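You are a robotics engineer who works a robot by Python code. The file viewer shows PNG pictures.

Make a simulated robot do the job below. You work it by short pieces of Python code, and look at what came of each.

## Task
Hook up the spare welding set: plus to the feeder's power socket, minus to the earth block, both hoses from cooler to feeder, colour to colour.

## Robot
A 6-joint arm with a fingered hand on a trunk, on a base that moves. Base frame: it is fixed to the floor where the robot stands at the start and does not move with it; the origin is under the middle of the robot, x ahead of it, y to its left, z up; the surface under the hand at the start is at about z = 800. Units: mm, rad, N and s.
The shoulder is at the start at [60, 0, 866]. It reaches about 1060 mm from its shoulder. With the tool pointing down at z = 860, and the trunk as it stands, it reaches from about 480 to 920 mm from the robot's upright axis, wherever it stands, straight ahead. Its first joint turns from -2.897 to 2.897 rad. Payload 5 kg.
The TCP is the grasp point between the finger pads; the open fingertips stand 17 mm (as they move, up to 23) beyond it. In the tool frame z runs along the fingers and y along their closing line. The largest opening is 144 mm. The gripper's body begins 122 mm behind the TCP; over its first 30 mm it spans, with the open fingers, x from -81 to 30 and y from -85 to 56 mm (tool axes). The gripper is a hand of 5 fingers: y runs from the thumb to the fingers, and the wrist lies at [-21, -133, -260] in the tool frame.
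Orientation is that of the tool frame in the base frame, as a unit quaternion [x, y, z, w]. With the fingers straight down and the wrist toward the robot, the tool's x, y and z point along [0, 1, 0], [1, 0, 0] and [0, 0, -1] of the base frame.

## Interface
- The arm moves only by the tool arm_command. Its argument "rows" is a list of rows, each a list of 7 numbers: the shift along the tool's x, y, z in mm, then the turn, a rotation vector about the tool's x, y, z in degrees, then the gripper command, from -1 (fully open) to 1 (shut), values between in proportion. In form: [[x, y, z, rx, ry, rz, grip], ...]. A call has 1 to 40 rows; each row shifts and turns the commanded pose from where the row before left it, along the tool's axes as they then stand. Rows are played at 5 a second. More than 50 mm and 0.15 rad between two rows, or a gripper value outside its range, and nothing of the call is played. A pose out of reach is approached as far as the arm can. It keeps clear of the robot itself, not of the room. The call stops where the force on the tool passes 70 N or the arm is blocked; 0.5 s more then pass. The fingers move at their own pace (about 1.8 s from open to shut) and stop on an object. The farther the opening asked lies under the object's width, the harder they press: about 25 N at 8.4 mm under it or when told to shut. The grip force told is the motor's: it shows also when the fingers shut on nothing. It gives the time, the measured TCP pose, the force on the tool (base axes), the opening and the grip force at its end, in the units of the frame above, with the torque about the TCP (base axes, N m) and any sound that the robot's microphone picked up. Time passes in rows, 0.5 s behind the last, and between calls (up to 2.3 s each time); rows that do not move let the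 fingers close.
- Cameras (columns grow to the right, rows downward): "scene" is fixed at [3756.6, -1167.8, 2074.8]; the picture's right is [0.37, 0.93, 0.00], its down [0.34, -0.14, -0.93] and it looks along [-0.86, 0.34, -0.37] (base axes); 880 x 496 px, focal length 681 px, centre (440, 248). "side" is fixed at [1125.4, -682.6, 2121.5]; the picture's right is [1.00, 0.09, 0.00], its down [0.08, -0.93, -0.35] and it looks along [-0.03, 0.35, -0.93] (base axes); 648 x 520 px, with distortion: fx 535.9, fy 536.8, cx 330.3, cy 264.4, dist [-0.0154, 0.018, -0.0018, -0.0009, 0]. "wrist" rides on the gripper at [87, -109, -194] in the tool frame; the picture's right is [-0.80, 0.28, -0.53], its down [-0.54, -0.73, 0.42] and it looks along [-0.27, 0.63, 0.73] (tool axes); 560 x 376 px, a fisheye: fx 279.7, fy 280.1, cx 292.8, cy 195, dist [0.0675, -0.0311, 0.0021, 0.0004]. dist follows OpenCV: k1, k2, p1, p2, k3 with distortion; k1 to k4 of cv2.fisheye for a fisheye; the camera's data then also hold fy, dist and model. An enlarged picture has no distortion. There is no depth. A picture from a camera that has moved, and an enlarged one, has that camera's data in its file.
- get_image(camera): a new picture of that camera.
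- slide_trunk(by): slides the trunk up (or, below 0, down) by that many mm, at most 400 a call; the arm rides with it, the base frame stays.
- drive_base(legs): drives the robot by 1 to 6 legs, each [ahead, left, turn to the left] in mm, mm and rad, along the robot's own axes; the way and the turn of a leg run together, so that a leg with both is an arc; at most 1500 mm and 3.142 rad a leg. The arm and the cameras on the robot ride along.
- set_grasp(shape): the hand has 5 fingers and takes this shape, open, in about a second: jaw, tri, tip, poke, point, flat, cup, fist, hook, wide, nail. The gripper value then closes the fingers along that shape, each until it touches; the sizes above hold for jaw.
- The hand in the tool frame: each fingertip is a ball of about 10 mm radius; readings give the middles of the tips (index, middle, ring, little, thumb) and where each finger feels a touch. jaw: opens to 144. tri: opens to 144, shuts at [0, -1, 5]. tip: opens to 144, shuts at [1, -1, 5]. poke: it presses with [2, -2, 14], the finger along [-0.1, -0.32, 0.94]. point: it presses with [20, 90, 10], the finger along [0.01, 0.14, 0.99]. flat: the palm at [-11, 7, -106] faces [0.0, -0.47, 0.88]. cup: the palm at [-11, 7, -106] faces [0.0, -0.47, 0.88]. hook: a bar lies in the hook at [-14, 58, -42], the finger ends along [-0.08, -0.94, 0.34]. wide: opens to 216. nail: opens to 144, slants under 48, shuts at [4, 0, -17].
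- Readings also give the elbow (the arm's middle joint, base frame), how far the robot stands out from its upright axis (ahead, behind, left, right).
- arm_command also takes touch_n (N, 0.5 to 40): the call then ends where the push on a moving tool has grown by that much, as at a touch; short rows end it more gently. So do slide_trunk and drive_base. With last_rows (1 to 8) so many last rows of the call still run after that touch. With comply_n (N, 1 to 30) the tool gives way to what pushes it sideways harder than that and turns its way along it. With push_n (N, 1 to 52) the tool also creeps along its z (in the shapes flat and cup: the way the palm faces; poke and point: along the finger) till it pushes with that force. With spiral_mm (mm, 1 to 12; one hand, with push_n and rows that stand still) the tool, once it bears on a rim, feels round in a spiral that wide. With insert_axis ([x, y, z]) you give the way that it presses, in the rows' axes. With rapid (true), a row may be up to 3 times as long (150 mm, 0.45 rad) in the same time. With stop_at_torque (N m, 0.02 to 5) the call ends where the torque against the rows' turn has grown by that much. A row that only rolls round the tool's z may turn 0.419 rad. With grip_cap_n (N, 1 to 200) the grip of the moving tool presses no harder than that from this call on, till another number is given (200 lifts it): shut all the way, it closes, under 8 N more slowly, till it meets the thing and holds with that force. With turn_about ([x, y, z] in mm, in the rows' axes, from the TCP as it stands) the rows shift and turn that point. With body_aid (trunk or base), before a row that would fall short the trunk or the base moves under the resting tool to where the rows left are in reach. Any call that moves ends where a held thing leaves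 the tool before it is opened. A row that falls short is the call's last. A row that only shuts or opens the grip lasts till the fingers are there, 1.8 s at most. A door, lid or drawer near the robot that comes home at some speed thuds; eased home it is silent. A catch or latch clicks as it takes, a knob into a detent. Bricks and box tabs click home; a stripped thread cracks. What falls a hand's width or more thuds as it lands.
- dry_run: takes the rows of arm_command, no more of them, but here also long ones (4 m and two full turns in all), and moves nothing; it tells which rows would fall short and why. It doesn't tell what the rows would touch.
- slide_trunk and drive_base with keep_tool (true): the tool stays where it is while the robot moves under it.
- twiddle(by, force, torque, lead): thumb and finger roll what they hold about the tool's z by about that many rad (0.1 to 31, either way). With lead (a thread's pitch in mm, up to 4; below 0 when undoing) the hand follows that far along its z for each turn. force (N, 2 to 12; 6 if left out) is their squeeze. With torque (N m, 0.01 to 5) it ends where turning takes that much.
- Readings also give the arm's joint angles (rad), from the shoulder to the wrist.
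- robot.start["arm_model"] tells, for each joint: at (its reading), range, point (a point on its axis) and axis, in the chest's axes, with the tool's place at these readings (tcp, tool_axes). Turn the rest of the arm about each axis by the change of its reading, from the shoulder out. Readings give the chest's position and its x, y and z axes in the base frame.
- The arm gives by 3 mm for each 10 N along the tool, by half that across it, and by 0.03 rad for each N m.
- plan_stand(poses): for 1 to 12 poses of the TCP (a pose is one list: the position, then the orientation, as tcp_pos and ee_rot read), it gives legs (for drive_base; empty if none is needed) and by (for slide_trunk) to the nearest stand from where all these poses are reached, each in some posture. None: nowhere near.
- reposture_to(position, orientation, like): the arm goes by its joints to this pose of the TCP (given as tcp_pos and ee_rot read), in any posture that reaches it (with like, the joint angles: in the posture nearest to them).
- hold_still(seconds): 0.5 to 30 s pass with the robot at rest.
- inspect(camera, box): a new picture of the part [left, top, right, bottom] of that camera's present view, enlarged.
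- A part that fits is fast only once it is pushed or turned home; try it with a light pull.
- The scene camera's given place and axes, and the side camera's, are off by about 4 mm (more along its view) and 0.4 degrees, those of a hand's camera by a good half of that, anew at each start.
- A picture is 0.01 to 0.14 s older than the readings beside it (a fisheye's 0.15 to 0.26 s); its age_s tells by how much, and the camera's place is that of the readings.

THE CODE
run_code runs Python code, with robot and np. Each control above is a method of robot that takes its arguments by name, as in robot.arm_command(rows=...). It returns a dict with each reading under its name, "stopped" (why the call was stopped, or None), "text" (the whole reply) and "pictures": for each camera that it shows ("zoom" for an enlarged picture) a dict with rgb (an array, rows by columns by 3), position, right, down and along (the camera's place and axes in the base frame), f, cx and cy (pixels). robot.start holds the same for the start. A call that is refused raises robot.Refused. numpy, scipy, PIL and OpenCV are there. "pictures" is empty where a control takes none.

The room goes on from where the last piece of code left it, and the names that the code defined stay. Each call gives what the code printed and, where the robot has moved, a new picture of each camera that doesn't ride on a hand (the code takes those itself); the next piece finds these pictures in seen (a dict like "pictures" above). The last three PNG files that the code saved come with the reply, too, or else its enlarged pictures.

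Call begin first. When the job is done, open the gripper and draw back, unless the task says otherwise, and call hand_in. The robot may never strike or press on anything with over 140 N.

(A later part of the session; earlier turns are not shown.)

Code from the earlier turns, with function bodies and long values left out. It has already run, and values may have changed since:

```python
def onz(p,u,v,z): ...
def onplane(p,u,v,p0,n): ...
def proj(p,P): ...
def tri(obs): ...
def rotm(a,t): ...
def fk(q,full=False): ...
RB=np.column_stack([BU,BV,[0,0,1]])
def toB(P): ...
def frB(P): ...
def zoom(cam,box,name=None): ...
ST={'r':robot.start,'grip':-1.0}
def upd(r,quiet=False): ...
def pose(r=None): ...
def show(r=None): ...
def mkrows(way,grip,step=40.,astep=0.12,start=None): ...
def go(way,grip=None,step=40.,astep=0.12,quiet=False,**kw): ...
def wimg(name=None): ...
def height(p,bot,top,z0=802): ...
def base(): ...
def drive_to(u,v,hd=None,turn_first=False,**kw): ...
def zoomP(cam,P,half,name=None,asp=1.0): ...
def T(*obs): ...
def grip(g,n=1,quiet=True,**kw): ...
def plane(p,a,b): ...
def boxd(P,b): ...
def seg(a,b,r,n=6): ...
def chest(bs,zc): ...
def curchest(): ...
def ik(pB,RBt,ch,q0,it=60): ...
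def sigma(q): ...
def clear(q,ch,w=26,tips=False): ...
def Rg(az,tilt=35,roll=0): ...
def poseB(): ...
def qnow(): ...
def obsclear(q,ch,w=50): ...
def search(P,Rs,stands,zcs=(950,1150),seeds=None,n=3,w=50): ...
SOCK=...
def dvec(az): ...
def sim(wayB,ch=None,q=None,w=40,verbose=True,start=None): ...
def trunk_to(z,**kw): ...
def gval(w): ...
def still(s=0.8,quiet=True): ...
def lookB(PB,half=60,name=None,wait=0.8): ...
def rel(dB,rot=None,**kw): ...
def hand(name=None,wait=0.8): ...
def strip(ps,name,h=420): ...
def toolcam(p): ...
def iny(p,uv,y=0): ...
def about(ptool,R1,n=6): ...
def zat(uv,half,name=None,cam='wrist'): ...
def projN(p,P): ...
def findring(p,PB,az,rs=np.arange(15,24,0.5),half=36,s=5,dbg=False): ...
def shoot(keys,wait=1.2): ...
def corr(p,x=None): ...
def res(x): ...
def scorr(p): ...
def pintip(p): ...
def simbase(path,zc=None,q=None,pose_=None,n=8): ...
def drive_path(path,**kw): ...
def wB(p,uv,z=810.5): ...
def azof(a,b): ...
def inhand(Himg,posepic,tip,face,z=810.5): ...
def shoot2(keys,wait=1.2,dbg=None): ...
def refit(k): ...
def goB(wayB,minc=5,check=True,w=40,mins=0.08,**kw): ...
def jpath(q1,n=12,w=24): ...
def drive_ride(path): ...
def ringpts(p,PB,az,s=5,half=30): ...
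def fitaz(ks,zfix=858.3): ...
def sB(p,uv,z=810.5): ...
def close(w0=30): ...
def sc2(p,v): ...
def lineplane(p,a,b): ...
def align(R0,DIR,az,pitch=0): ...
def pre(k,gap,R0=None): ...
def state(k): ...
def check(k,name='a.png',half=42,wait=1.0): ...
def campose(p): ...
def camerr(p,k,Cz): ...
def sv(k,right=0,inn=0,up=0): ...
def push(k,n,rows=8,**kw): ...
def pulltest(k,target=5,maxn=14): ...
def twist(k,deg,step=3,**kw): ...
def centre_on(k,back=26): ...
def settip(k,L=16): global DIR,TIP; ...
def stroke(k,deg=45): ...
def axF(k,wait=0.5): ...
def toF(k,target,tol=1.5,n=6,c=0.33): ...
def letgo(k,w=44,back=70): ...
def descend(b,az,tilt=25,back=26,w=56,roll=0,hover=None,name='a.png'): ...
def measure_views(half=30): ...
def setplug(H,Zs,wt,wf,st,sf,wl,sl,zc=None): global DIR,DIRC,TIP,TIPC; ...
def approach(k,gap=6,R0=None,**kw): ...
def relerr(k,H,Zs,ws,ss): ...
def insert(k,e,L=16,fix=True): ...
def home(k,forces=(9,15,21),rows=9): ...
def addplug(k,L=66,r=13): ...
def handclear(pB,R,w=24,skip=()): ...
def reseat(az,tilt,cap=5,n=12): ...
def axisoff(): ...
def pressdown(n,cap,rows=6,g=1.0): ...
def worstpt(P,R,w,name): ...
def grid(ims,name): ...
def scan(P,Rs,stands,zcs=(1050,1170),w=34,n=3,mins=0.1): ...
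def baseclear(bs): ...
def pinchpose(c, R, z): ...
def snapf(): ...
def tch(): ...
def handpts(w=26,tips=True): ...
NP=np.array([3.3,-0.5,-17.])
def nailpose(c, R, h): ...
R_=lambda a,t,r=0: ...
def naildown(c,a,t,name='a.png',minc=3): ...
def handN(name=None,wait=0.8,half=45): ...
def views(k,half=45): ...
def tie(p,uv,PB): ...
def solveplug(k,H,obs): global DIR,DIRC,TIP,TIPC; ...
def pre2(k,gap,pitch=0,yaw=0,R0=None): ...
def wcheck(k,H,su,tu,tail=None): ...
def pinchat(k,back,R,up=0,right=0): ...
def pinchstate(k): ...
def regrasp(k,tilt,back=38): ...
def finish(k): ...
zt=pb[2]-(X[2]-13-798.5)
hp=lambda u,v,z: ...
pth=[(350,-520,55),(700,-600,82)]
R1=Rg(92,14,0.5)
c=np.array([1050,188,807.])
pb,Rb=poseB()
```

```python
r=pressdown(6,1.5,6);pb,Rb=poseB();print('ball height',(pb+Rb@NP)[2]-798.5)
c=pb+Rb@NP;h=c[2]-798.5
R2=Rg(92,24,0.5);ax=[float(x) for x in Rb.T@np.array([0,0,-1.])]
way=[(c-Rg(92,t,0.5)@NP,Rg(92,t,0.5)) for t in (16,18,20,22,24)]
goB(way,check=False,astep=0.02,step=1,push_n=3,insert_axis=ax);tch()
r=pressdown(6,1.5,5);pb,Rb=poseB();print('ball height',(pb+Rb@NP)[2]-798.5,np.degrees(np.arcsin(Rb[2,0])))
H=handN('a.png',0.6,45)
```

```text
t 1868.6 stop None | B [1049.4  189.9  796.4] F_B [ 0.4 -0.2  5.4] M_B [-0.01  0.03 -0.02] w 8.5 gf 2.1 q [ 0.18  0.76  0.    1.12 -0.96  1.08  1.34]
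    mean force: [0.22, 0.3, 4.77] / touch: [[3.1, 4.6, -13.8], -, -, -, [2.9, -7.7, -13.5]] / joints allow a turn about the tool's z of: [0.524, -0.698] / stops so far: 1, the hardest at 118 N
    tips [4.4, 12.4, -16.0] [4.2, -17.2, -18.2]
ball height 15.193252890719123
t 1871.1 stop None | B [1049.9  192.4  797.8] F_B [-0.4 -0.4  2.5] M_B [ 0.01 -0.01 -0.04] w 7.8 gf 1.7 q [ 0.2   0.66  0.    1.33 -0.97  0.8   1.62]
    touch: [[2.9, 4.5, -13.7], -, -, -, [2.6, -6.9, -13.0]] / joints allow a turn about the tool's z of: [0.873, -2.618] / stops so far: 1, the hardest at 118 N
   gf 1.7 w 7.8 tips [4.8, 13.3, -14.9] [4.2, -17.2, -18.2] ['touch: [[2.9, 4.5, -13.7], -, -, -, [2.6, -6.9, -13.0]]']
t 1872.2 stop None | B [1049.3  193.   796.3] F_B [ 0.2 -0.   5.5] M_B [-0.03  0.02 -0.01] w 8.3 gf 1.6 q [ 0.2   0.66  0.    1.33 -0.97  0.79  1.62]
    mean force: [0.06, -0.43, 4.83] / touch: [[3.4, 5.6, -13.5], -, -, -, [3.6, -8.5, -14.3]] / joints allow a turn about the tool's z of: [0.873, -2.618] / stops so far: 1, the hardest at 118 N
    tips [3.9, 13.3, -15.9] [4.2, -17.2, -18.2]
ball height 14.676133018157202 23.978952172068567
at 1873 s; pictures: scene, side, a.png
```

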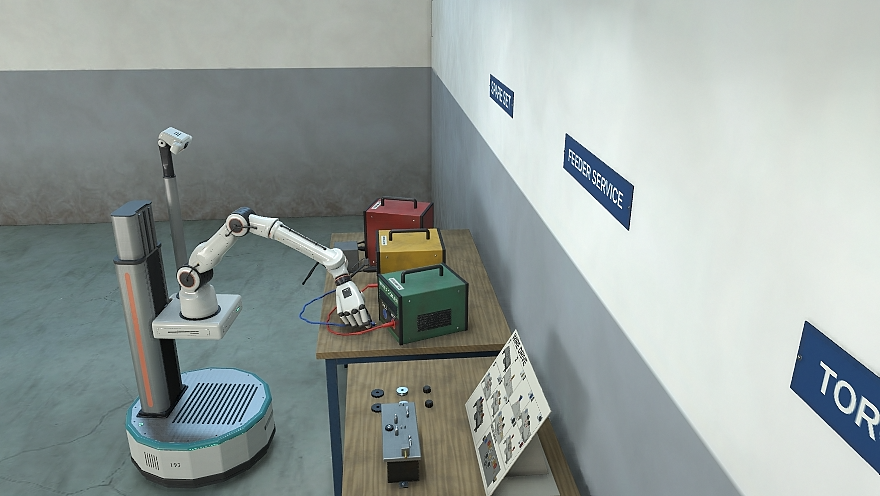

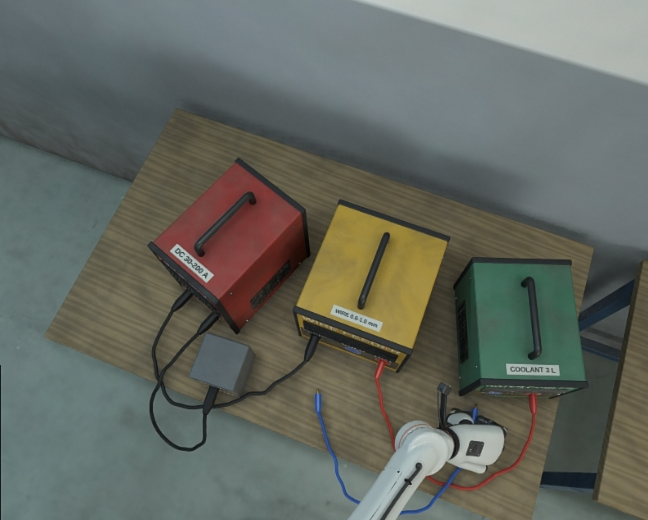

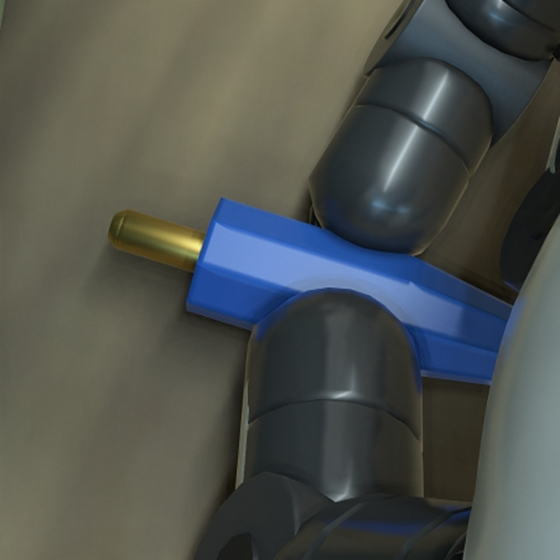

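```python
r=pressdown(4,200,5,g=gval(15));pb,Rb=poseB();print('ball height',(pb+Rb@NP)[2]-798.5)
r=pressdown(3,5,5);r=pressdown(3,14,3);tch();pb,Rb=poseB();print('ball height',(pb+Rb@NP)[2]-798.5)
rel([0,0,16],step=4,quiet=True);tch()
k='ccold';az=SOCK[k][1];S=np.array(SOCK[k][0])
R0=Rg(az+3,24,0)
goB([(nailpose((1065,186),Rg(100,24),50),Rg(100,24)),(pinchat(k,64,R0,3),R0)],w=14,step=6,astep=0.04);tch()
H,Sc,Zs=views(k,60)
```

```text
t 1874.7 stop None | B [1050.   194.2  794.3] F_B [0.3 0.7 3.6] M_B [-0.05 -0.05  0.  ] w 14.5 gf 0.0 q [ 0.2   0.66  0.    1.34 -0.98  0.79  1.64]
    mean force: [0.51, 0.3, 2.14] / touch: [[-1.7, 10.9, -7.7], -, -, -, [0.3, -12.3, -10.2]] / joints allow a turn about the tool's z of: [0.873, -2.618] / stops so far: 1, the hardest at 118 N
    tips [3.7, 16.2, -15.8] [4.2, -18.9, -18.4]
ball height 12.671500487203616
t 1876.2 stop None | B [1050.3  194.   794.7] F_B [1.  1.2 3.2] M_B [-0.02  0.02 -0.02] w 10.0 gf 5.1 q [ 0.2   0.66  0.    1.34 -0.98  0.79  1.63]
    mean force: [0.71, -0.02, 3.99] / touch: [[0.8, 7.7, -12.3], -, -, -, [3.3, -7.7, -14.0]] / joints allow a turn about the tool's z of: [0.873, -2.618] / stops so far: 1, the hardest at 118 N
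    tips [3.8, 14.8, -14.8] [2.8, -16.8, -17.8]
t 1877.3 stop None | B [1050.2  194.4  794.2] F_B [-0.1 -0.3  2. ] M_B [-0.03 -0.01  0.01] w 10.0 gf 14.3 q [ 0.2   0.66  0.    1.34 -0.97  0.79  1.63]
    mean force: [-0.35, -0.21, 2.72] / touch: [[3.7, 7.8, -15.3], -, -, -, [3.3, -7.2, -15.1]] / joints allow a turn about the tool's z of: [0.873, -2.618] / stops so far: 1, the hardest at 118 N
    tips [5.4, 14.2, -16.0] [3.9, -16.1, -18.0]
   gf 14.3 w 10.0 tips [5.4, 14.2, -16.0] [3.9, -16.1, -18.0] ['touch: [[3.7, 7.8, -15.3], -, -, -, [3.3, -7.2, -15.1]]']
ball height 12.582600342229398
   gf 6.8 w 10.1 tips [4.2, 15.0, -15.4] [3.9, -16.1, -18.0] ['touch: [[3.5, 6.4, -14.7], -, -, -, [3.9, -7.7, -15.2]]']
sim: err 0.000 smin 0.23 jump 0.18 [(34, 'p_chot'), (100, 'grn')] [ 0.34  0.62  0.    1.27 -0.44  0.6   0.88]
t 1881.1 stop None | B [1084.4  195.1  844.4] F_B [ 0.6 -0.   0.6] M_B [-0.01  0.02  0.01] w 10.0 gf 6.2 q [ 0.34  0.62  0.    1.28 -0.45  0.59  0.9 ]
    touch: [[4.5, 6.8, -14.3], -, -, -, [3.2, -7.9, -14.7]] / joints allow a turn about the tool's z of: [0.873, -0.175] / stops so far: 1, the hardest at 118 N
   gf 6.2 w 10.0 tips [4.2, 15.0, -15.4] [3.9, -16.1, -18.0] ['touch: [[4.5, 6.8, -14.3], -, -, -, [3.2, -7.9, -14.7]]']
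at 1882 s; pictures: scene, side, a.png, b.png, c.png
```

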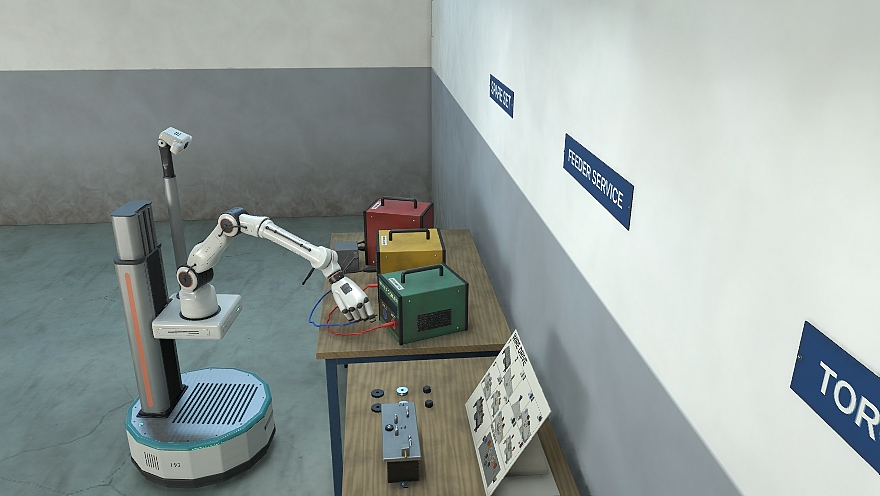

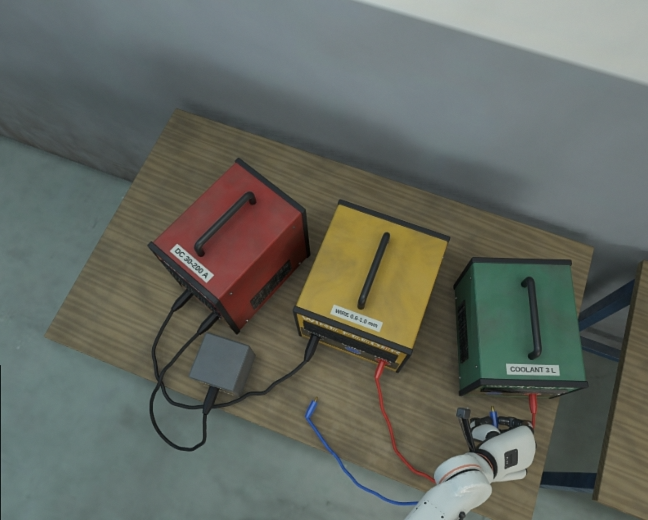

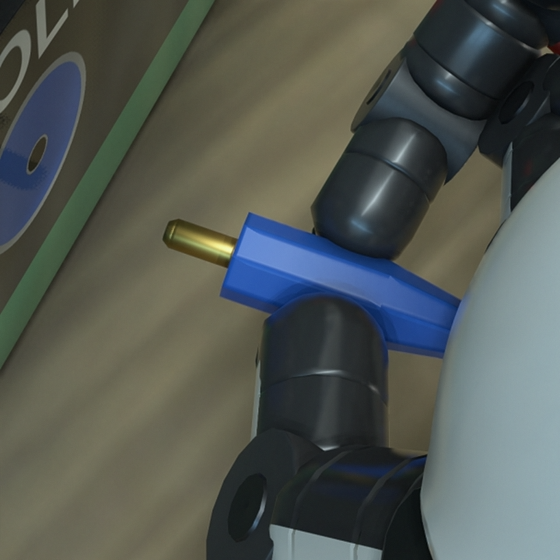

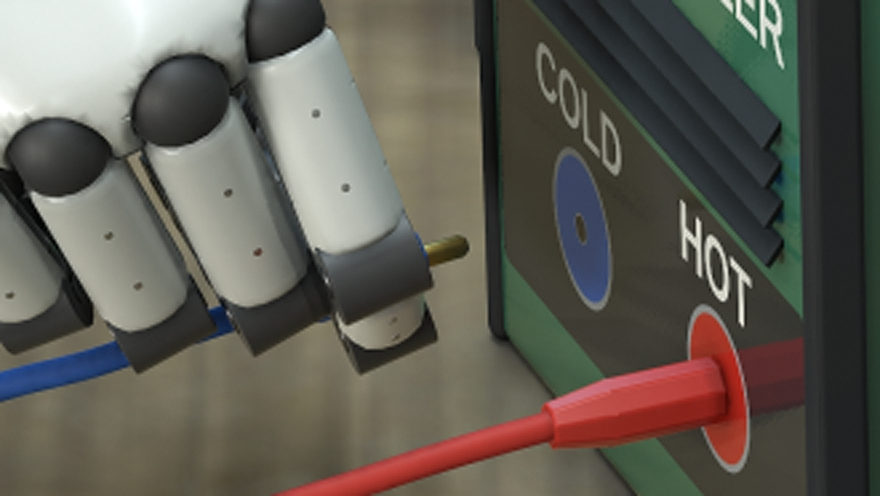

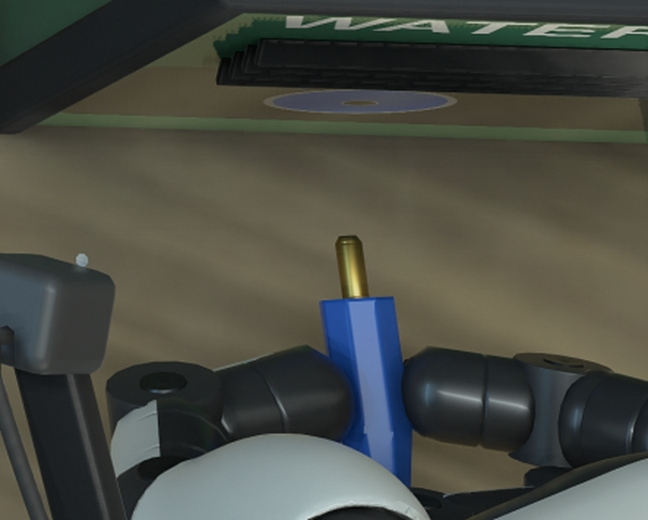

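```python
er=solveplug(k,H,[(H,(37,154),(168,234),((168,234),(455,328))),(Sc,(582,229),(468,246),((428,255),(468,246))),(Zs,(360,103),(348,237),((348,237),(385,460)))])
for g in (-6.5,-13):
    P,R=pre2(k,g,1);print(g,handclear(P,R,14))
P,R=pre2(k,22,1);P2,_=pre2(k,9,1)
goB([(P,R),(P2,R)],w=14,step=4,astep=0.03);tch()
H,Sc,Zs=views(k,45)
```

```text
shift 2.5  shift 2.7  shift 9.5
 tip right/in/up [ -4.6 -28.2  -0.8] res [0.6, 0.5, 0.2] yaw 4.2 pitch -1.1 lineres [ 0.7 -0.1 -0.7]
 TIP [34.7 -4.4  1.4] DIR [ 0.903 -0.029  0.429] t 25.4
-6.5 [(23, 'grn'), (23, 'p_chot'), (61, 'bench')]
-13 [(17, 'grn'), (23, 'p_chot'), (61, 'bench')]
sim: err 0.000 smin 0.22 jump 0.17 [(26, 'p_chot'), (101, 'grn')] [ 0.31  0.65  0.    1.24 -0.56  0.61  1.09]
t 1883.9 stop None | B [1078.4  212.6  843.4] F_B [1.2 0.2 0.2] M_B [ 0.02 -0.03 -0.03] w 10.0 gf 6.2 q [ 0.31  0.65  0.    1.24 -0.55  0.61  1.07]
    touch: [[4.6, 7.6, -15.1], -, -, -, [2.6, -7.5, -14.5]] / joints allow a turn about the tool's z of: [0.698, -0.175] / stops so far: 1, the hardest at 118 N
   gf 6.2 w 10.0 tips [4.2, 15.0, -15.4] [3.9, -16.1, -18.0] ['touch: [[4.6, 7.6, -15.1], -, -, -, [2.6, -7.5, -14.5]]']
at 1885 s; pictures: scene, side, a.png, b.png, c.png
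```

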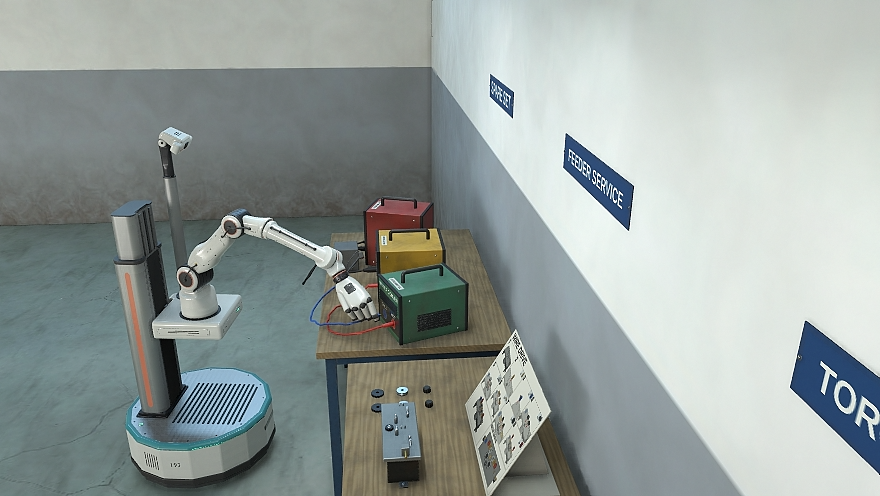

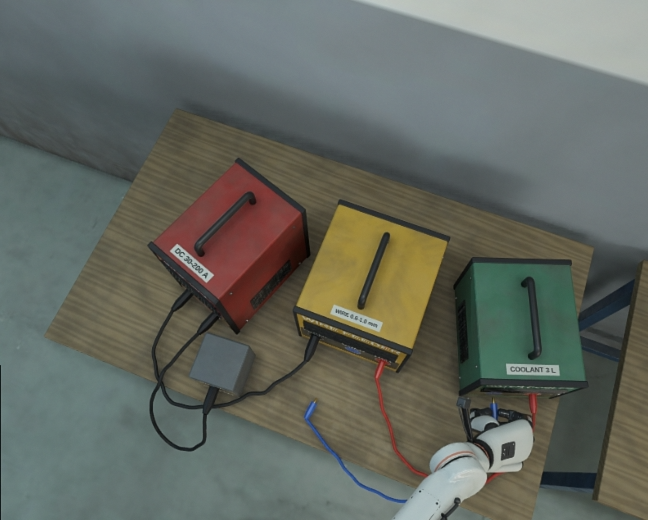

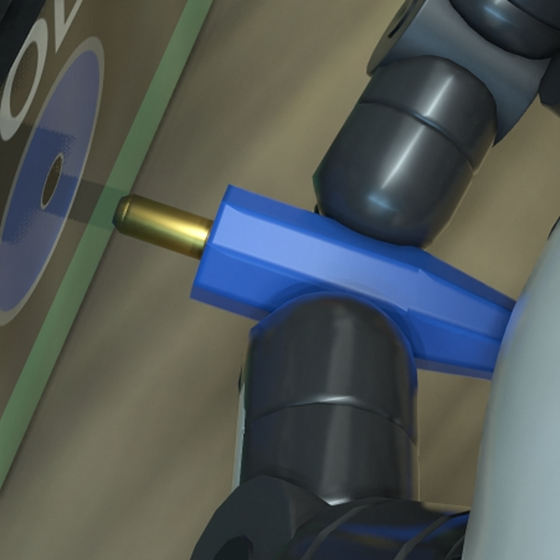

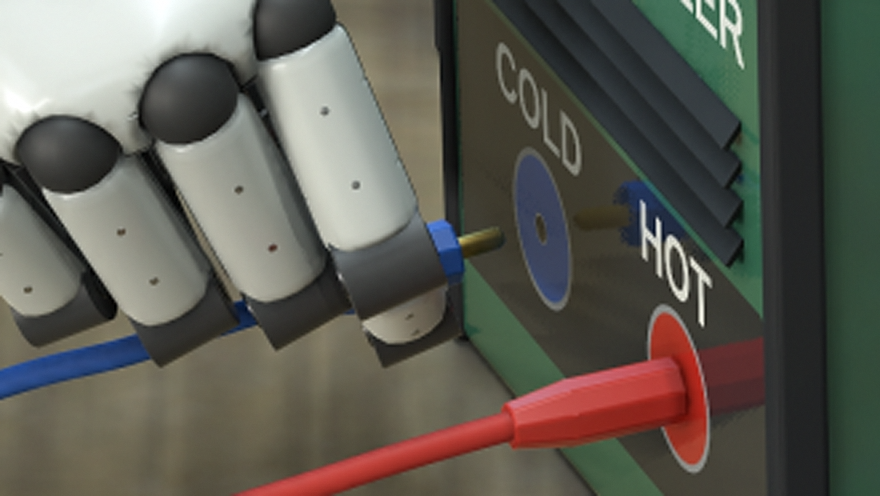

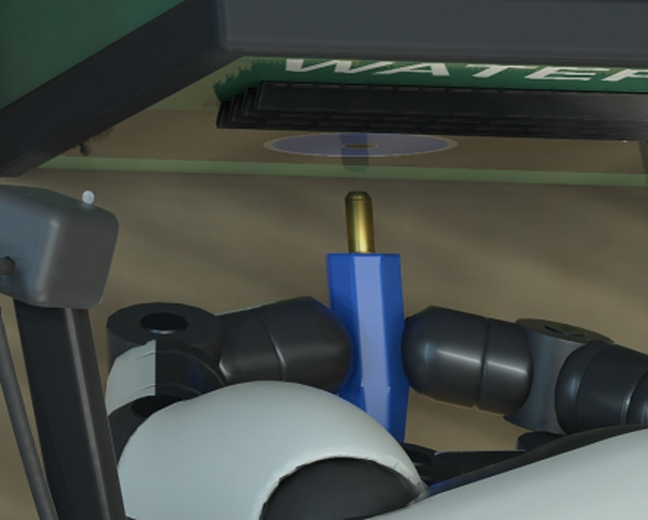

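```python
er=solveplug(k,H,[(H,(52,181),(118,212),((118,212),(510,338))),(Sc,(542,227),(502,237),((459,247),(502,237))),(Zs,(360,146),(358,193),((358,193),(377,420)))])
rel(sv(k,-er[0],-er[1]-3.5,-er[2]),step=2,quiet=True)
H=handN('a.png',1.0,40);Sc=zoomP('scene',frB(S),10,'b.png',880/496);Zs=zoomP('side',frB(S),14,'c.png',648/520);tch()
```

```text
shift 1.4  shift 3.1  shift 9.5
 tip right/in/up [-1.  -9.9 -1. ] res [0.0, 0.1, 0.1] yaw 0.5 pitch 1.2 lineres [ 0.2 -0.  -0.2]
 TIP [34.7 -3.2  1.8] DIR [ 0.906 -0.03   0.422] t 25.0
   gf 6.3 w 10.0 tips [4.2, 15.0, -15.4] [3.9, -16.1, -18.0] ['touch: [[3.9, 6.6, -14.8], -, -, -, [3.9, -8.7, -14.9]]']
at 1887 s; pictures: scene, side, a.png, b.png, c.png
```

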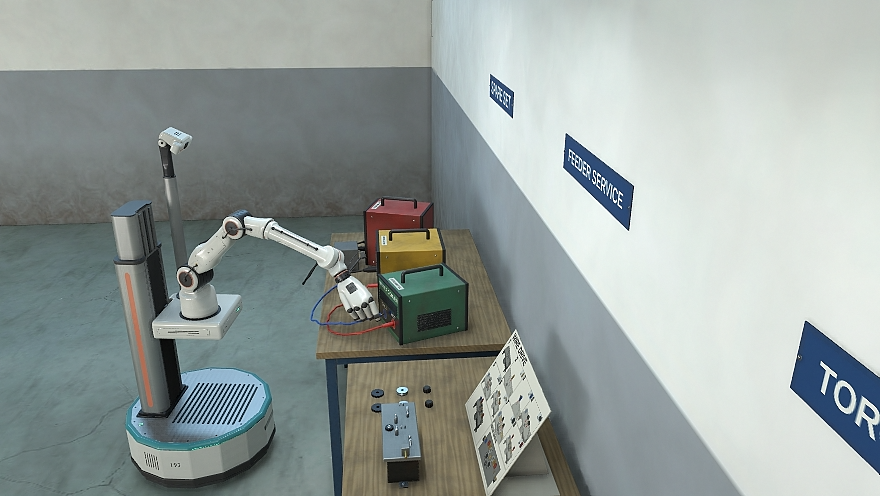

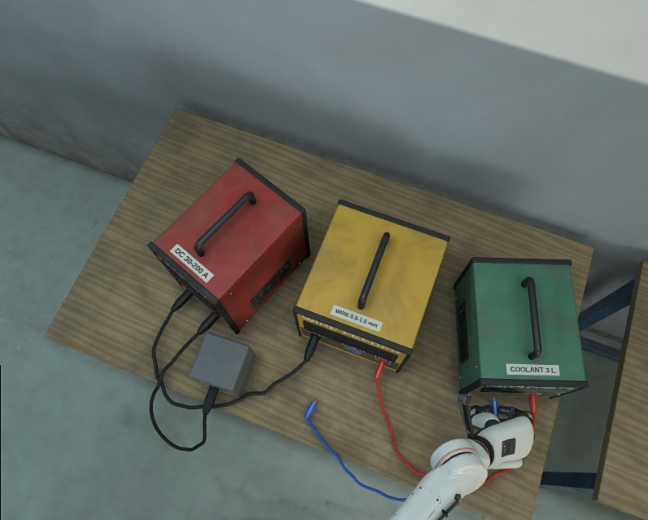

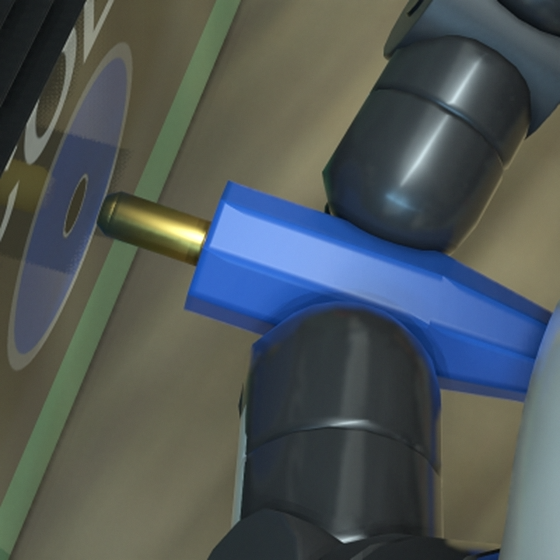

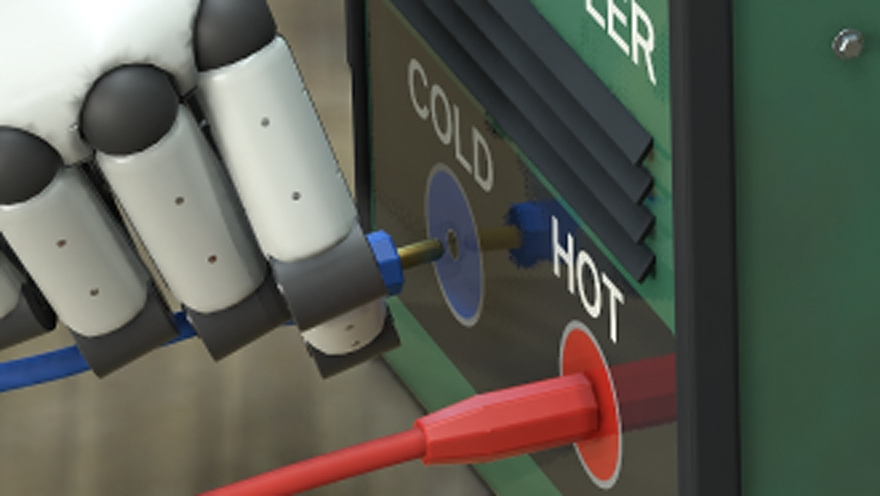

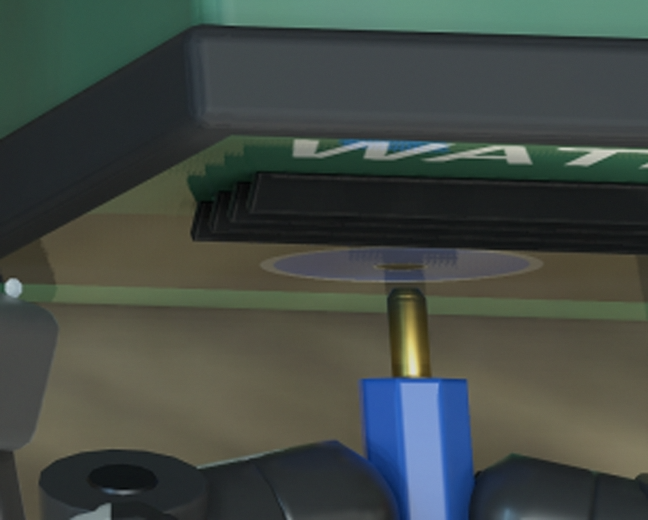

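```python
er=solveplug(k,H,[(H,(76,206),(104,213),((104,213),(550,355))),(Sc,(453,244),(441,248),((400,258),(441,248))),(Zs,(402,265),(406,290),((406,290),(421,519)))])
r=rel(sv(k,-er[0],-er[1]+7,-er[2]),step=1.0,touch_n=3.0);s=state(k);tch()
ok=False
if s[1]>2.5:
    grip(1,2,grip_cap_n=20)
    snapped=home(k,(6,10,13),rows=7);tch()
    if not snapped and state(k)[1]>5.5: ok=regrasp(k,24)
H=handN('a.png',0.6,45);Zs=zoomP('side',frB(S-dvec(az)*15),16,'b.png',648/520)
```

```text
shift 2.2  shift 2.8  shift 9.7
 tip right/in/up [ 0.4 -3.4 -0.2] res [0.0, 0.1, 0.2] yaw 0.3 pitch 1.9 lineres [-0.5  0.1  0.5]
 TIP [34.4 -3.8  1.2] DIR [ 0.911 -0.026  0.411] t 24.3
t 1889.7 stop stopped in row 11: the force on the tool changed by as much as was asked; the commanded pose now lies on the row's line, as far along as the tool got | B [1073.9  225.3  844. ] F_B [ 1.1 -1.4 -0.8] M_B [0.04 0.02 0.  ] w 9.2 gf 12.0 q [ 0.3   0.68  0.    1.19 -0.55  0.64  1.07]
    touch: [[4.0, 6.8, -14.7], -, -, -, [2.6, -7.8, -13.8]] / joints allow a turn about the tool's z of: [0.698, -0.349] / stops so far: 1, the hardest at 118 N / stopped in row 11: the force on the tool changed by as much as was asked; the commanded pose now lies on the row's line, as far along as the tool got
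   tip right/in/up [-1.8  3.2 -0.1] F [ 0.6 -1.7 -0.8]
   gf 12.0 w 9.2 tips [5.4, 14.5, -16.9] [3.9, -16.1, -18.0] ['touch: [[4.0, 6.8, -14.7], -, -, -, [2.6, -7.8, -13.8]]']
t 1891.8 stop None | B [1075.1  227.1  843.2] F_B [ 2.5 -6.2 -0.7] M_B [ 0.04  0.01 -0.08] w 8.5 gf 19.5 q [ 0.3   0.69  0.    1.18 -0.56  0.65  1.07]
    mean force: [0.41, -4.5, -0.11] / touch: [[5.3, 7.6, -14.1], -, -, -, [4.6, -6.8, -14.1]] / joints allow a turn about the tool's z of: [0.698, -0.349] / stops so far: 1, the hardest at 118 N
   tip right/in/up [ 0.2  4.5 -0.9] F [ 0.3 -6.6 -0.7]
t 1893.6 stop None | B [1073.5  229.1  843.7] F_B [ 2.2 -6.7  1. ] M_B [0.1  0.02 0.05] w 8.6 gf 20.8 q [ 0.3   0.7   0.    1.17 -0.56  0.65  1.07]
    mean force: [-0.02, -7.45, -0.16] / touch: [[3.8, 7.3, -14.1], -, -, -, [4.1, -7.9, -13.0]] / joints allow a turn about the tool's z of: [0.698, -0.349] / stops so far: 1, the hardest at 118 N
   tip right/in/up [-0.8  6.8 -0.3] F [-0.1 -7.1  1. ]
t 1895.2 stop None | B [1074.1  231.7  845. ] F_B [  3.7 -12.1  -0.1] M_B [0.16 0.03 0.04] w 7.7 gf 20.4 q [ 0.3   0.7   0.    1.17 -0.56  0.65  1.07]
    mean force: [-0.87, -12.71, 0.69] / touch: [[3.8, 6.7, -14.0], -, -, -, [3.4, -6.8, -12.8]] / joints allow a turn about the tool's z of: [0.698, -0.349] / stops so far: 1, the hardest at 118 N
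   tip right/in/up [0.6 9.2 1. ] F [ -0.6 -12.6  -0.1]
   gf 20.4 w 7.7 tips [4.4, 13.1, -15.8] [3.0, -14.8, -18.1] ['touch: [[3.8, 6.7, -14.0], -, -, -, [3.4, -6.8, -12.8]]']
   tip right/in/up [0.6 9.2 1. ] F [ -0.6 -12.6  -0.1]
  toF 0 [(-11.9, 9.2), (-3.4, 7.7), (-1.2, 7.4), (0.1, 7.3)]
   tip right/in/up [-0.7  7.3  1.1] F [-1.3  0.8  1.7]
  toF 2.2 [(0.6, 7.3), (2.5, 6.8)]
   tip right/in/up [-1.4  6.7  1. ] F [-0.2  2.6  1.4]
  toF -4 [(2.5, 6.7), (-2.7, 7.3)]
  toF 0 [(-3.0, 7.3), (-3.1, 7.3), (-0.8, 6.8)]
   pinch right/in/up [  1.5 -29.5   3.1]
   pinch right/in/up [ -0.2 -39.1   0.4]
stopped None
at 1910 s; pictures: scene, side, a.png, b.png
```

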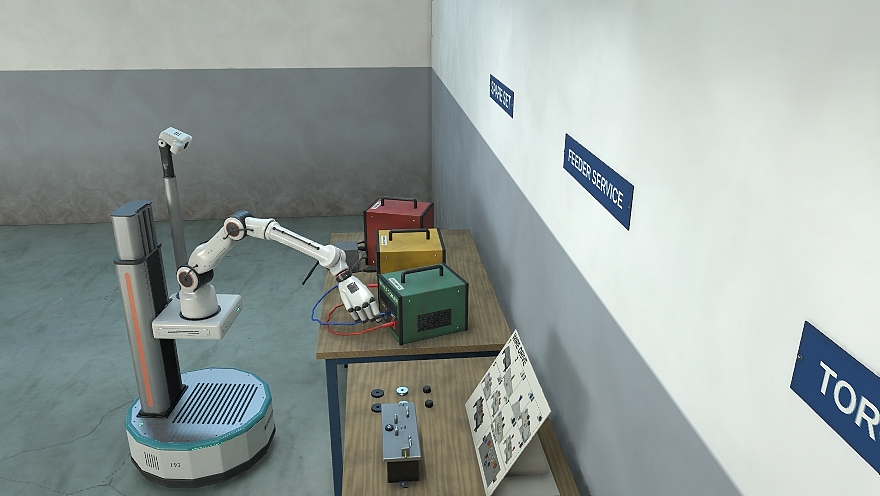

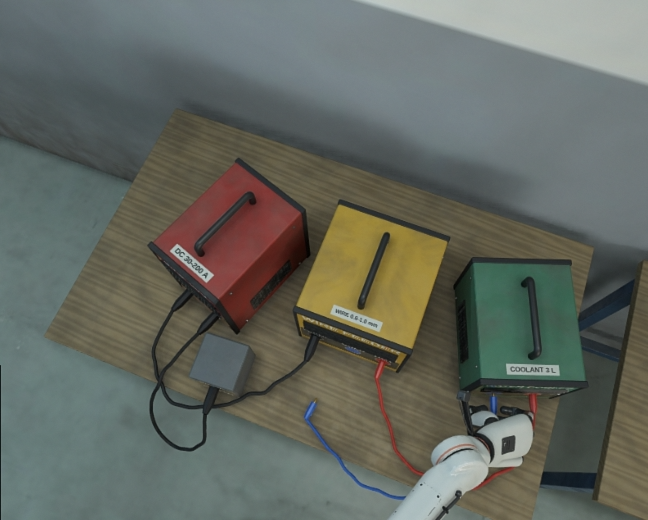

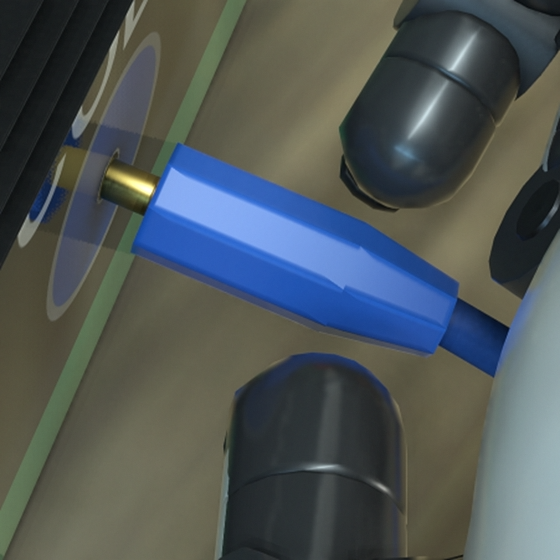

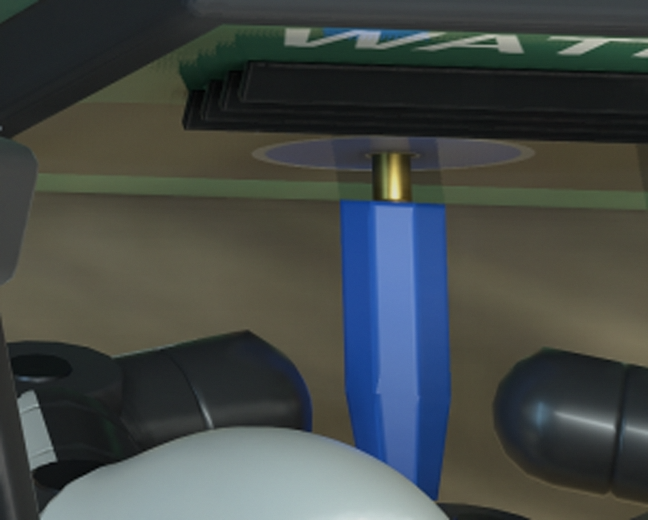

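```python
grip(1,6,grip_cap_n=4); grip(1,2,grip_cap_n=12); grip(1,3,grip_cap_n=200); tch(); settip(k,6.5); state(k)
h=home(k,(12,17,20,23),rows=7); print('heard',h); state(k); print(ST['r']['text'][-600:])
lookB(S,50,'a.png')
```

```text
gf 25.7 w 7.0 tips [6.1, 13.5, -16.2] [3.4, -14.8, -18.5] ['touch: [[6.2, 6.7, -14.4], -, -, -, [3.8, -8.0, -15.1]]']
   tip right/in/up [-0.   6.5  0. ] F [ 0.7 -3.3  0.2]
t 1915.6 stop None | B [1075.7  220.6  842.4] F_B [  3.7 -11.7   1. ] M_B [ 0.17  0.09 -0.09] w 7.0 gf 25.1 q [ 0.3   0.69  0.    1.17 -0.55  0.68  1.01]
    mean force: [0.85, -10.15, 0.78] / touch: [[5.0, 6.9, -13.9], -, -, -, [3.0, -8.0, -14.9]] / joints allow a turn about the tool's z of: [0.698, -0.349] / stops so far: 1, the hardest at 118 N
   tip right/in/up [0.7 8.7 0.9] F [ -0.4 -12.3   1. ]
t 1917.5 stop None | B [1076.   220.9  842.3] F_B [  5.1 -15.6   0.9] M_B [ 0.2   0.15 -0.02] w 7.0 gf 25.2 q [ 0.3   0.69  0.    1.17 -0.55  0.68  1.01]
    mean force: [0.36, -15.83, 0.92] / touch: [[4.4, 6.7, -13.7], -, -, -, [2.3, -8.7, -14.9]] / joints allow a turn about the tool's z of: [0.698, -0.349] / stops so far: 1, the hardest at 118 N
   tip right/in/up [1.  8.9 0.8] F [ -0.4 -16.4   0.9]
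t 1919.1 stop None | B [1076.2  222.6  842.3] F_B [  6.8 -17.6   3. ] M_B [ 0.23  0.11 -0.07] w 7.0 gf 25.2 q [ 0.3   0.7   0.    1.16 -0.56  0.68  1.01]
    mean force: [0.94, -18.01, 1.49] / touch: [[5.4, 6.6, -13.9], -, -, -, [0.4, -7.5, -14.7]] / joints allow a turn about the tool's z of: [0.698, -0.349] / stops so far: 1, the hardest at 118 N
   tip right/in/up [ 1.9 10.3  0.9] F [  0.6 -18.9   3. ]
t 1920.7 stop None | B [1076.6  224.3  844. ] F_B [  6.2 -20.7   1. ] M_B [ 0.31  0.17 -0.14] w 7.2 gf 25.2 q [ 0.3   0.7   0.    1.15 -0.56  0.69  1.01]
    mean force: [0.71, -21.39, 1.99] / touch: [[4.7, 5.4, -13.7], -, -, -, [-1.0, -7.3, -14.6]] / joints allow a turn about the tool's z of: [0.524, -0.349] / stops so far: 1, the hardest at 118 N
   tip right/in/up [ 2.9 11.9  2.6] F [ -1.  -21.6   1. ]
heard False
   tip right/in/up [ 2.9 11.9  2.6] F [ -1.  -21.6   1. ]
 [-12.4, -2.8, -82.9], [-34.9, -5.7, -92.9], [-52.7, -7.8, -100.7], [-0.9, -15.2, -18.4]]
touch: [[4.7, 5.4, -13.7], -, -, -, [-1.0, -7.3, -14.6]]
joint angles: [0.298, 0.702, 0.0, 1.152, -0.555, 0.689, 1.014]
elbow: [1089.7, -960.8, 1151.0]
joints allow a turn about the tool's z of: [0.524, -0.349]
trunk travel left (down, up): [-313.0, 277.0]
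robot x, y, heading: [901.7, -1211.7, 1.16]
stands out: [898.0, 319.0, 319.0, 351.0]
chest position: [898.8, -1211.4, 904.4]
chest axes: [[0.4029, 0.9153, -0.0002], [-0.9153, 0.4029, 0.0009], [0.0009, -0.0002, 1.0]]
stops so far: 1, the hardest at 118 N
at 1922 s; pictures: scene, side, a.png
```

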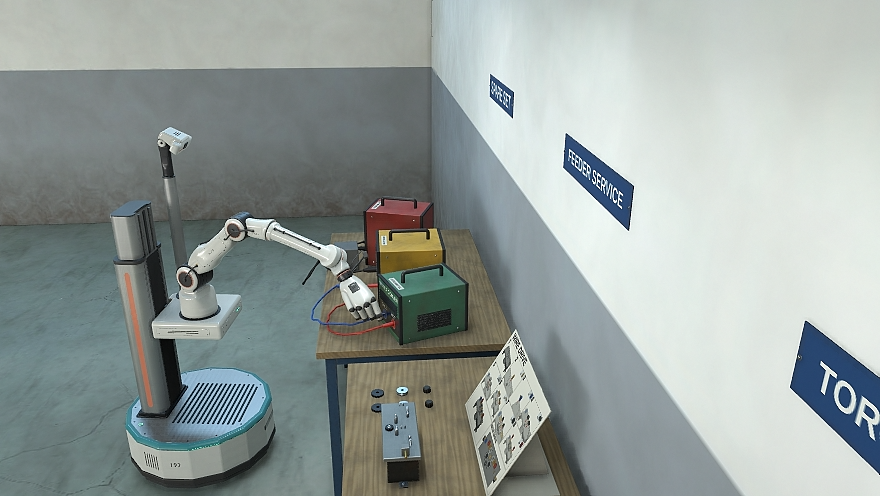

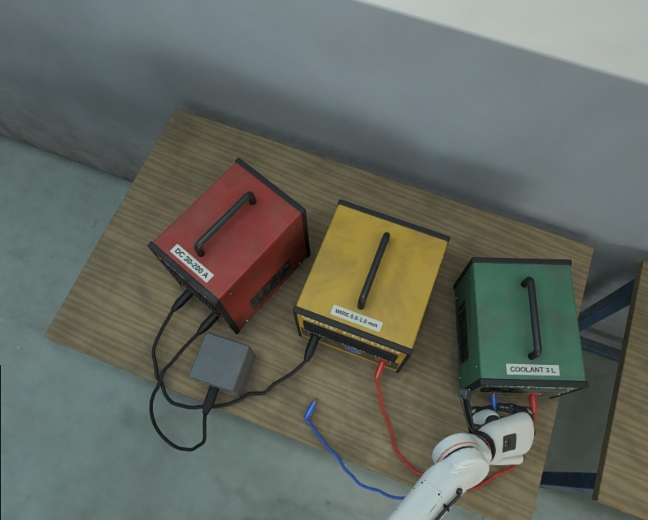

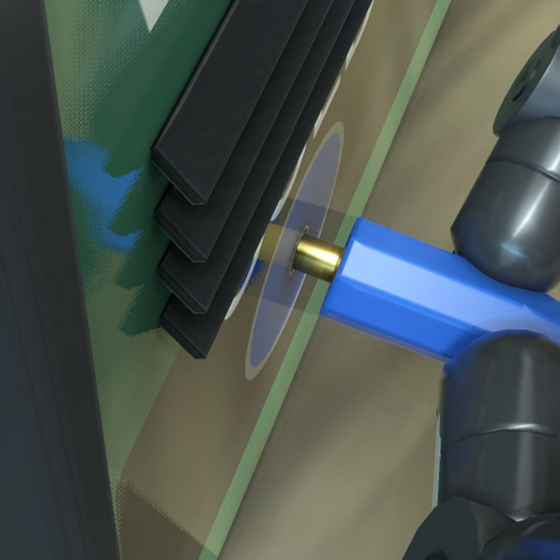

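```python
toF(k,-4,tol=1.5,n=4); state(k); tch(); pinchstate(k)
pb,Rb=poseB(); cam=pb+Rb@np.array([87,-109,-194]); d=cam-S; print('cam right/in/up',d@dvec(az-90),d@dvec(az),d[2])
from PIL import Image
w=robot.get_image(camera='wrist')['pictures']['wrist']; Image.fromarray(w['rgb']).save('b.png')
z=robot.inspect(camera='side',box=[440,360,560,456])['pictures']['zoom']; Image.fromarray(z['rgb']).save('c.png')
```

```text
  toF -4 [(-22.2, 12.0), (-15.8, 11.4), (-6.0, 10.3), (-3.5, 9.9)]
   tip right/in/up [0.7 9.9 0.9] F [ 5.  -2.9  2.7]
   gf 24.8 w 6.7 tips [6.1, 13.5, -16.2] [0.3, -15.4, -19.4] ['touch: [[5.7, 6.6, -12.5], -, -, -, [1.6, -6.9, -13.1]]']
   pinch right/in/up [  1.2 -36.    1.1]
cam right/in/up -107.29947675862404 -31.652387294996398 196.79371460815332
at 1925 s; pictures: scene, side, b.png, c.png
```

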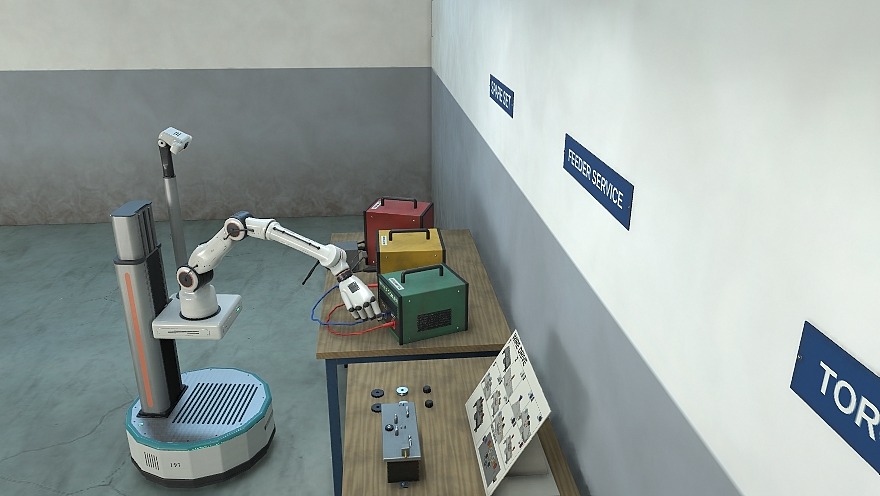

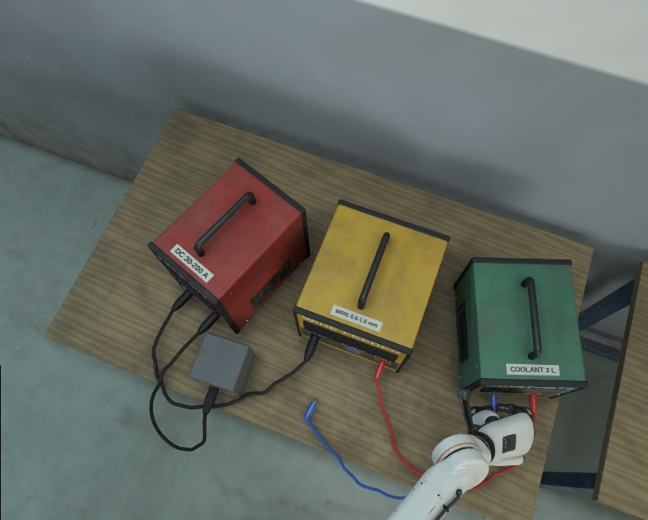

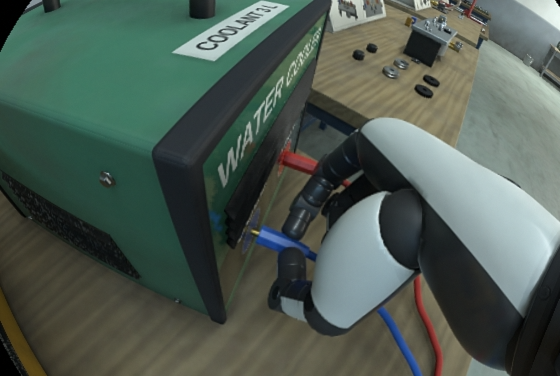

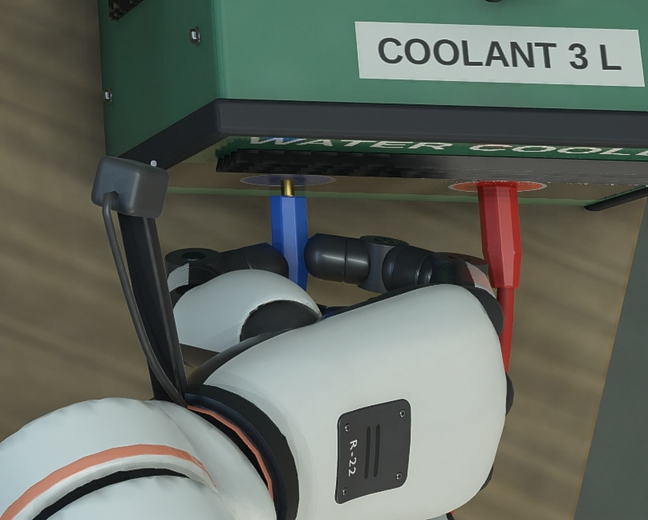

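```python
def Fk(k):
    r=still(0.6) if False else upd(robot.hold_still(seconds=0.6),True)
    F=RB.T@np.array(r['force']);a=SOCK[k][1]
    return np.array([F@dvec(a-90),F@dvec(a),F[2]])
print(Fk(k).round(1))
for i in range(3):
    F=Fk(k)
    if abs(F[0])<1.2 and abs(F[2])<1.5: break
    rel(sv(k,np.clip(F[0]*0.25,-2,2),0,np.clip(F[2]*0.2,-2,2)),quiet=True,step=1.0); state(k)
print(Fk(k).round(1)); tch()
h=home(k,(15,21,24,27),rows=7); print('heard',h); state(k); tch()
lookB(S,50,'a.png')
```

```text
[ 4.4 -3.4  3. ]
   tip right/in/up [2.1 9.7 0.6] F [ 2.1 -7.4  1.7]
   tip right/in/up [2.2 9.7 0.7] F [ 2.  -6.1  1.1]
[ 1.4 -7.1  1.8]
   gf 25.3 w 6.6 tips [7.3, 12.9, -16.0] [0.8, -15.3, -19.1] ['touch: [[8.0, 5.5, -12.0], -, -, -, [1.3, -7.2, -13.9]]']
t 1931.0 stop None | B [1077.7  223.4  842.5] F_B [  4.4 -16.6   1.7] M_B [ 0.18  0.13 -0.13] w 6.8 gf 24.9 q [ 0.3   0.7   0.    1.15 -0.56  0.69  1.01]
    mean force: [0.95, -13.37, 1.98] / touch: [[7.8, 5.8, -13.0], -, -, -, [-0.4, -6.4, -14.5]] / joints allow a turn about the tool's z of: [0.698, -0.349] / stops so far: 1, the hardest at 118 N
   tip right/in/up [ 3.7 10.7  0.8] F [ -1.3 -17.2   1.7]
t 1932.7 stop None | B [1077.5  225.   843.3] F_B [  6.6 -19.2   1.1] M_B [ 0.27  0.14 -0.19] w 6.9 gf 24.9 q [ 0.3   0.7   0.    1.14 -0.56  0.7   1.01]
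    mean force: [1.19, -19.24, 1.82] / touch: [[8.1, 5.3, -11.8], -, -, -, [-0.6, -6.6, -13.7]] / joints allow a turn about the tool's z of: [0.524, -0.349] / stops so far: 1, the hardest at 118 N
   tip right/in/up [ 4.1 12.3  1.8] F [ -0.1 -20.3   1.1]
t 1934.3 stop None | B [1077.2  226.1  843.3] F_B [  7.7 -21.6   0.9] M_B [ 0.22  0.16 -0.15] w 6.9 gf 24.9 q [ 0.3   0.71  0.    1.14 -0.56  0.7   1.01]
    mean force: [0.97, -22.36, 1.37] / touch: [[8.4, 6.4, -12.8], -, -, -, [-2.0, -7.9, -14.4]] / joints allow a turn about the tool's z of: [0.524, -0.349] / stops so far: 1, the hardest at 118 N
   tip right/in/up [ 4.2 13.4  1.7] F [  0.1 -22.9   0.9]
t 1935.9 stop None | B [1076.9  228.2  842.4] F_B [  7.7 -24.3   1.7] M_B [ 0.28  0.14 -0.16] w 7.1 gf 25.3 q [ 0.3   0.71  0.    1.13 -0.56  0.7   1.01]
    mean force: [0.75, -25.02, 1.86] / touch: [[8.0, 5.8, -11.4], -, -, -, [-2.4, -7.1, -15.2]] / joints allow a turn about the tool's z of: [0.524, -0.349] / stops so far: 1, the hardest at 118 N
   tip right/in/up [ 4.6 15.5  0.8] F [ -0.8 -25.5   1.7]
heard False
   tip right/in/up [ 4.6 15.5  0.8] F [ -0.8 -25.5   1.7]
   gf 25.3 w 7.1 tips [6.4, 11.4, -16.4] [-3.9, -14.6, -19.7] ['touch: [[8.0, 5.8, -11.4], -, -, -, [-2.4, -7.1, -15.2]]']
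at 1937 s; pictures: scene, side, a.png
```

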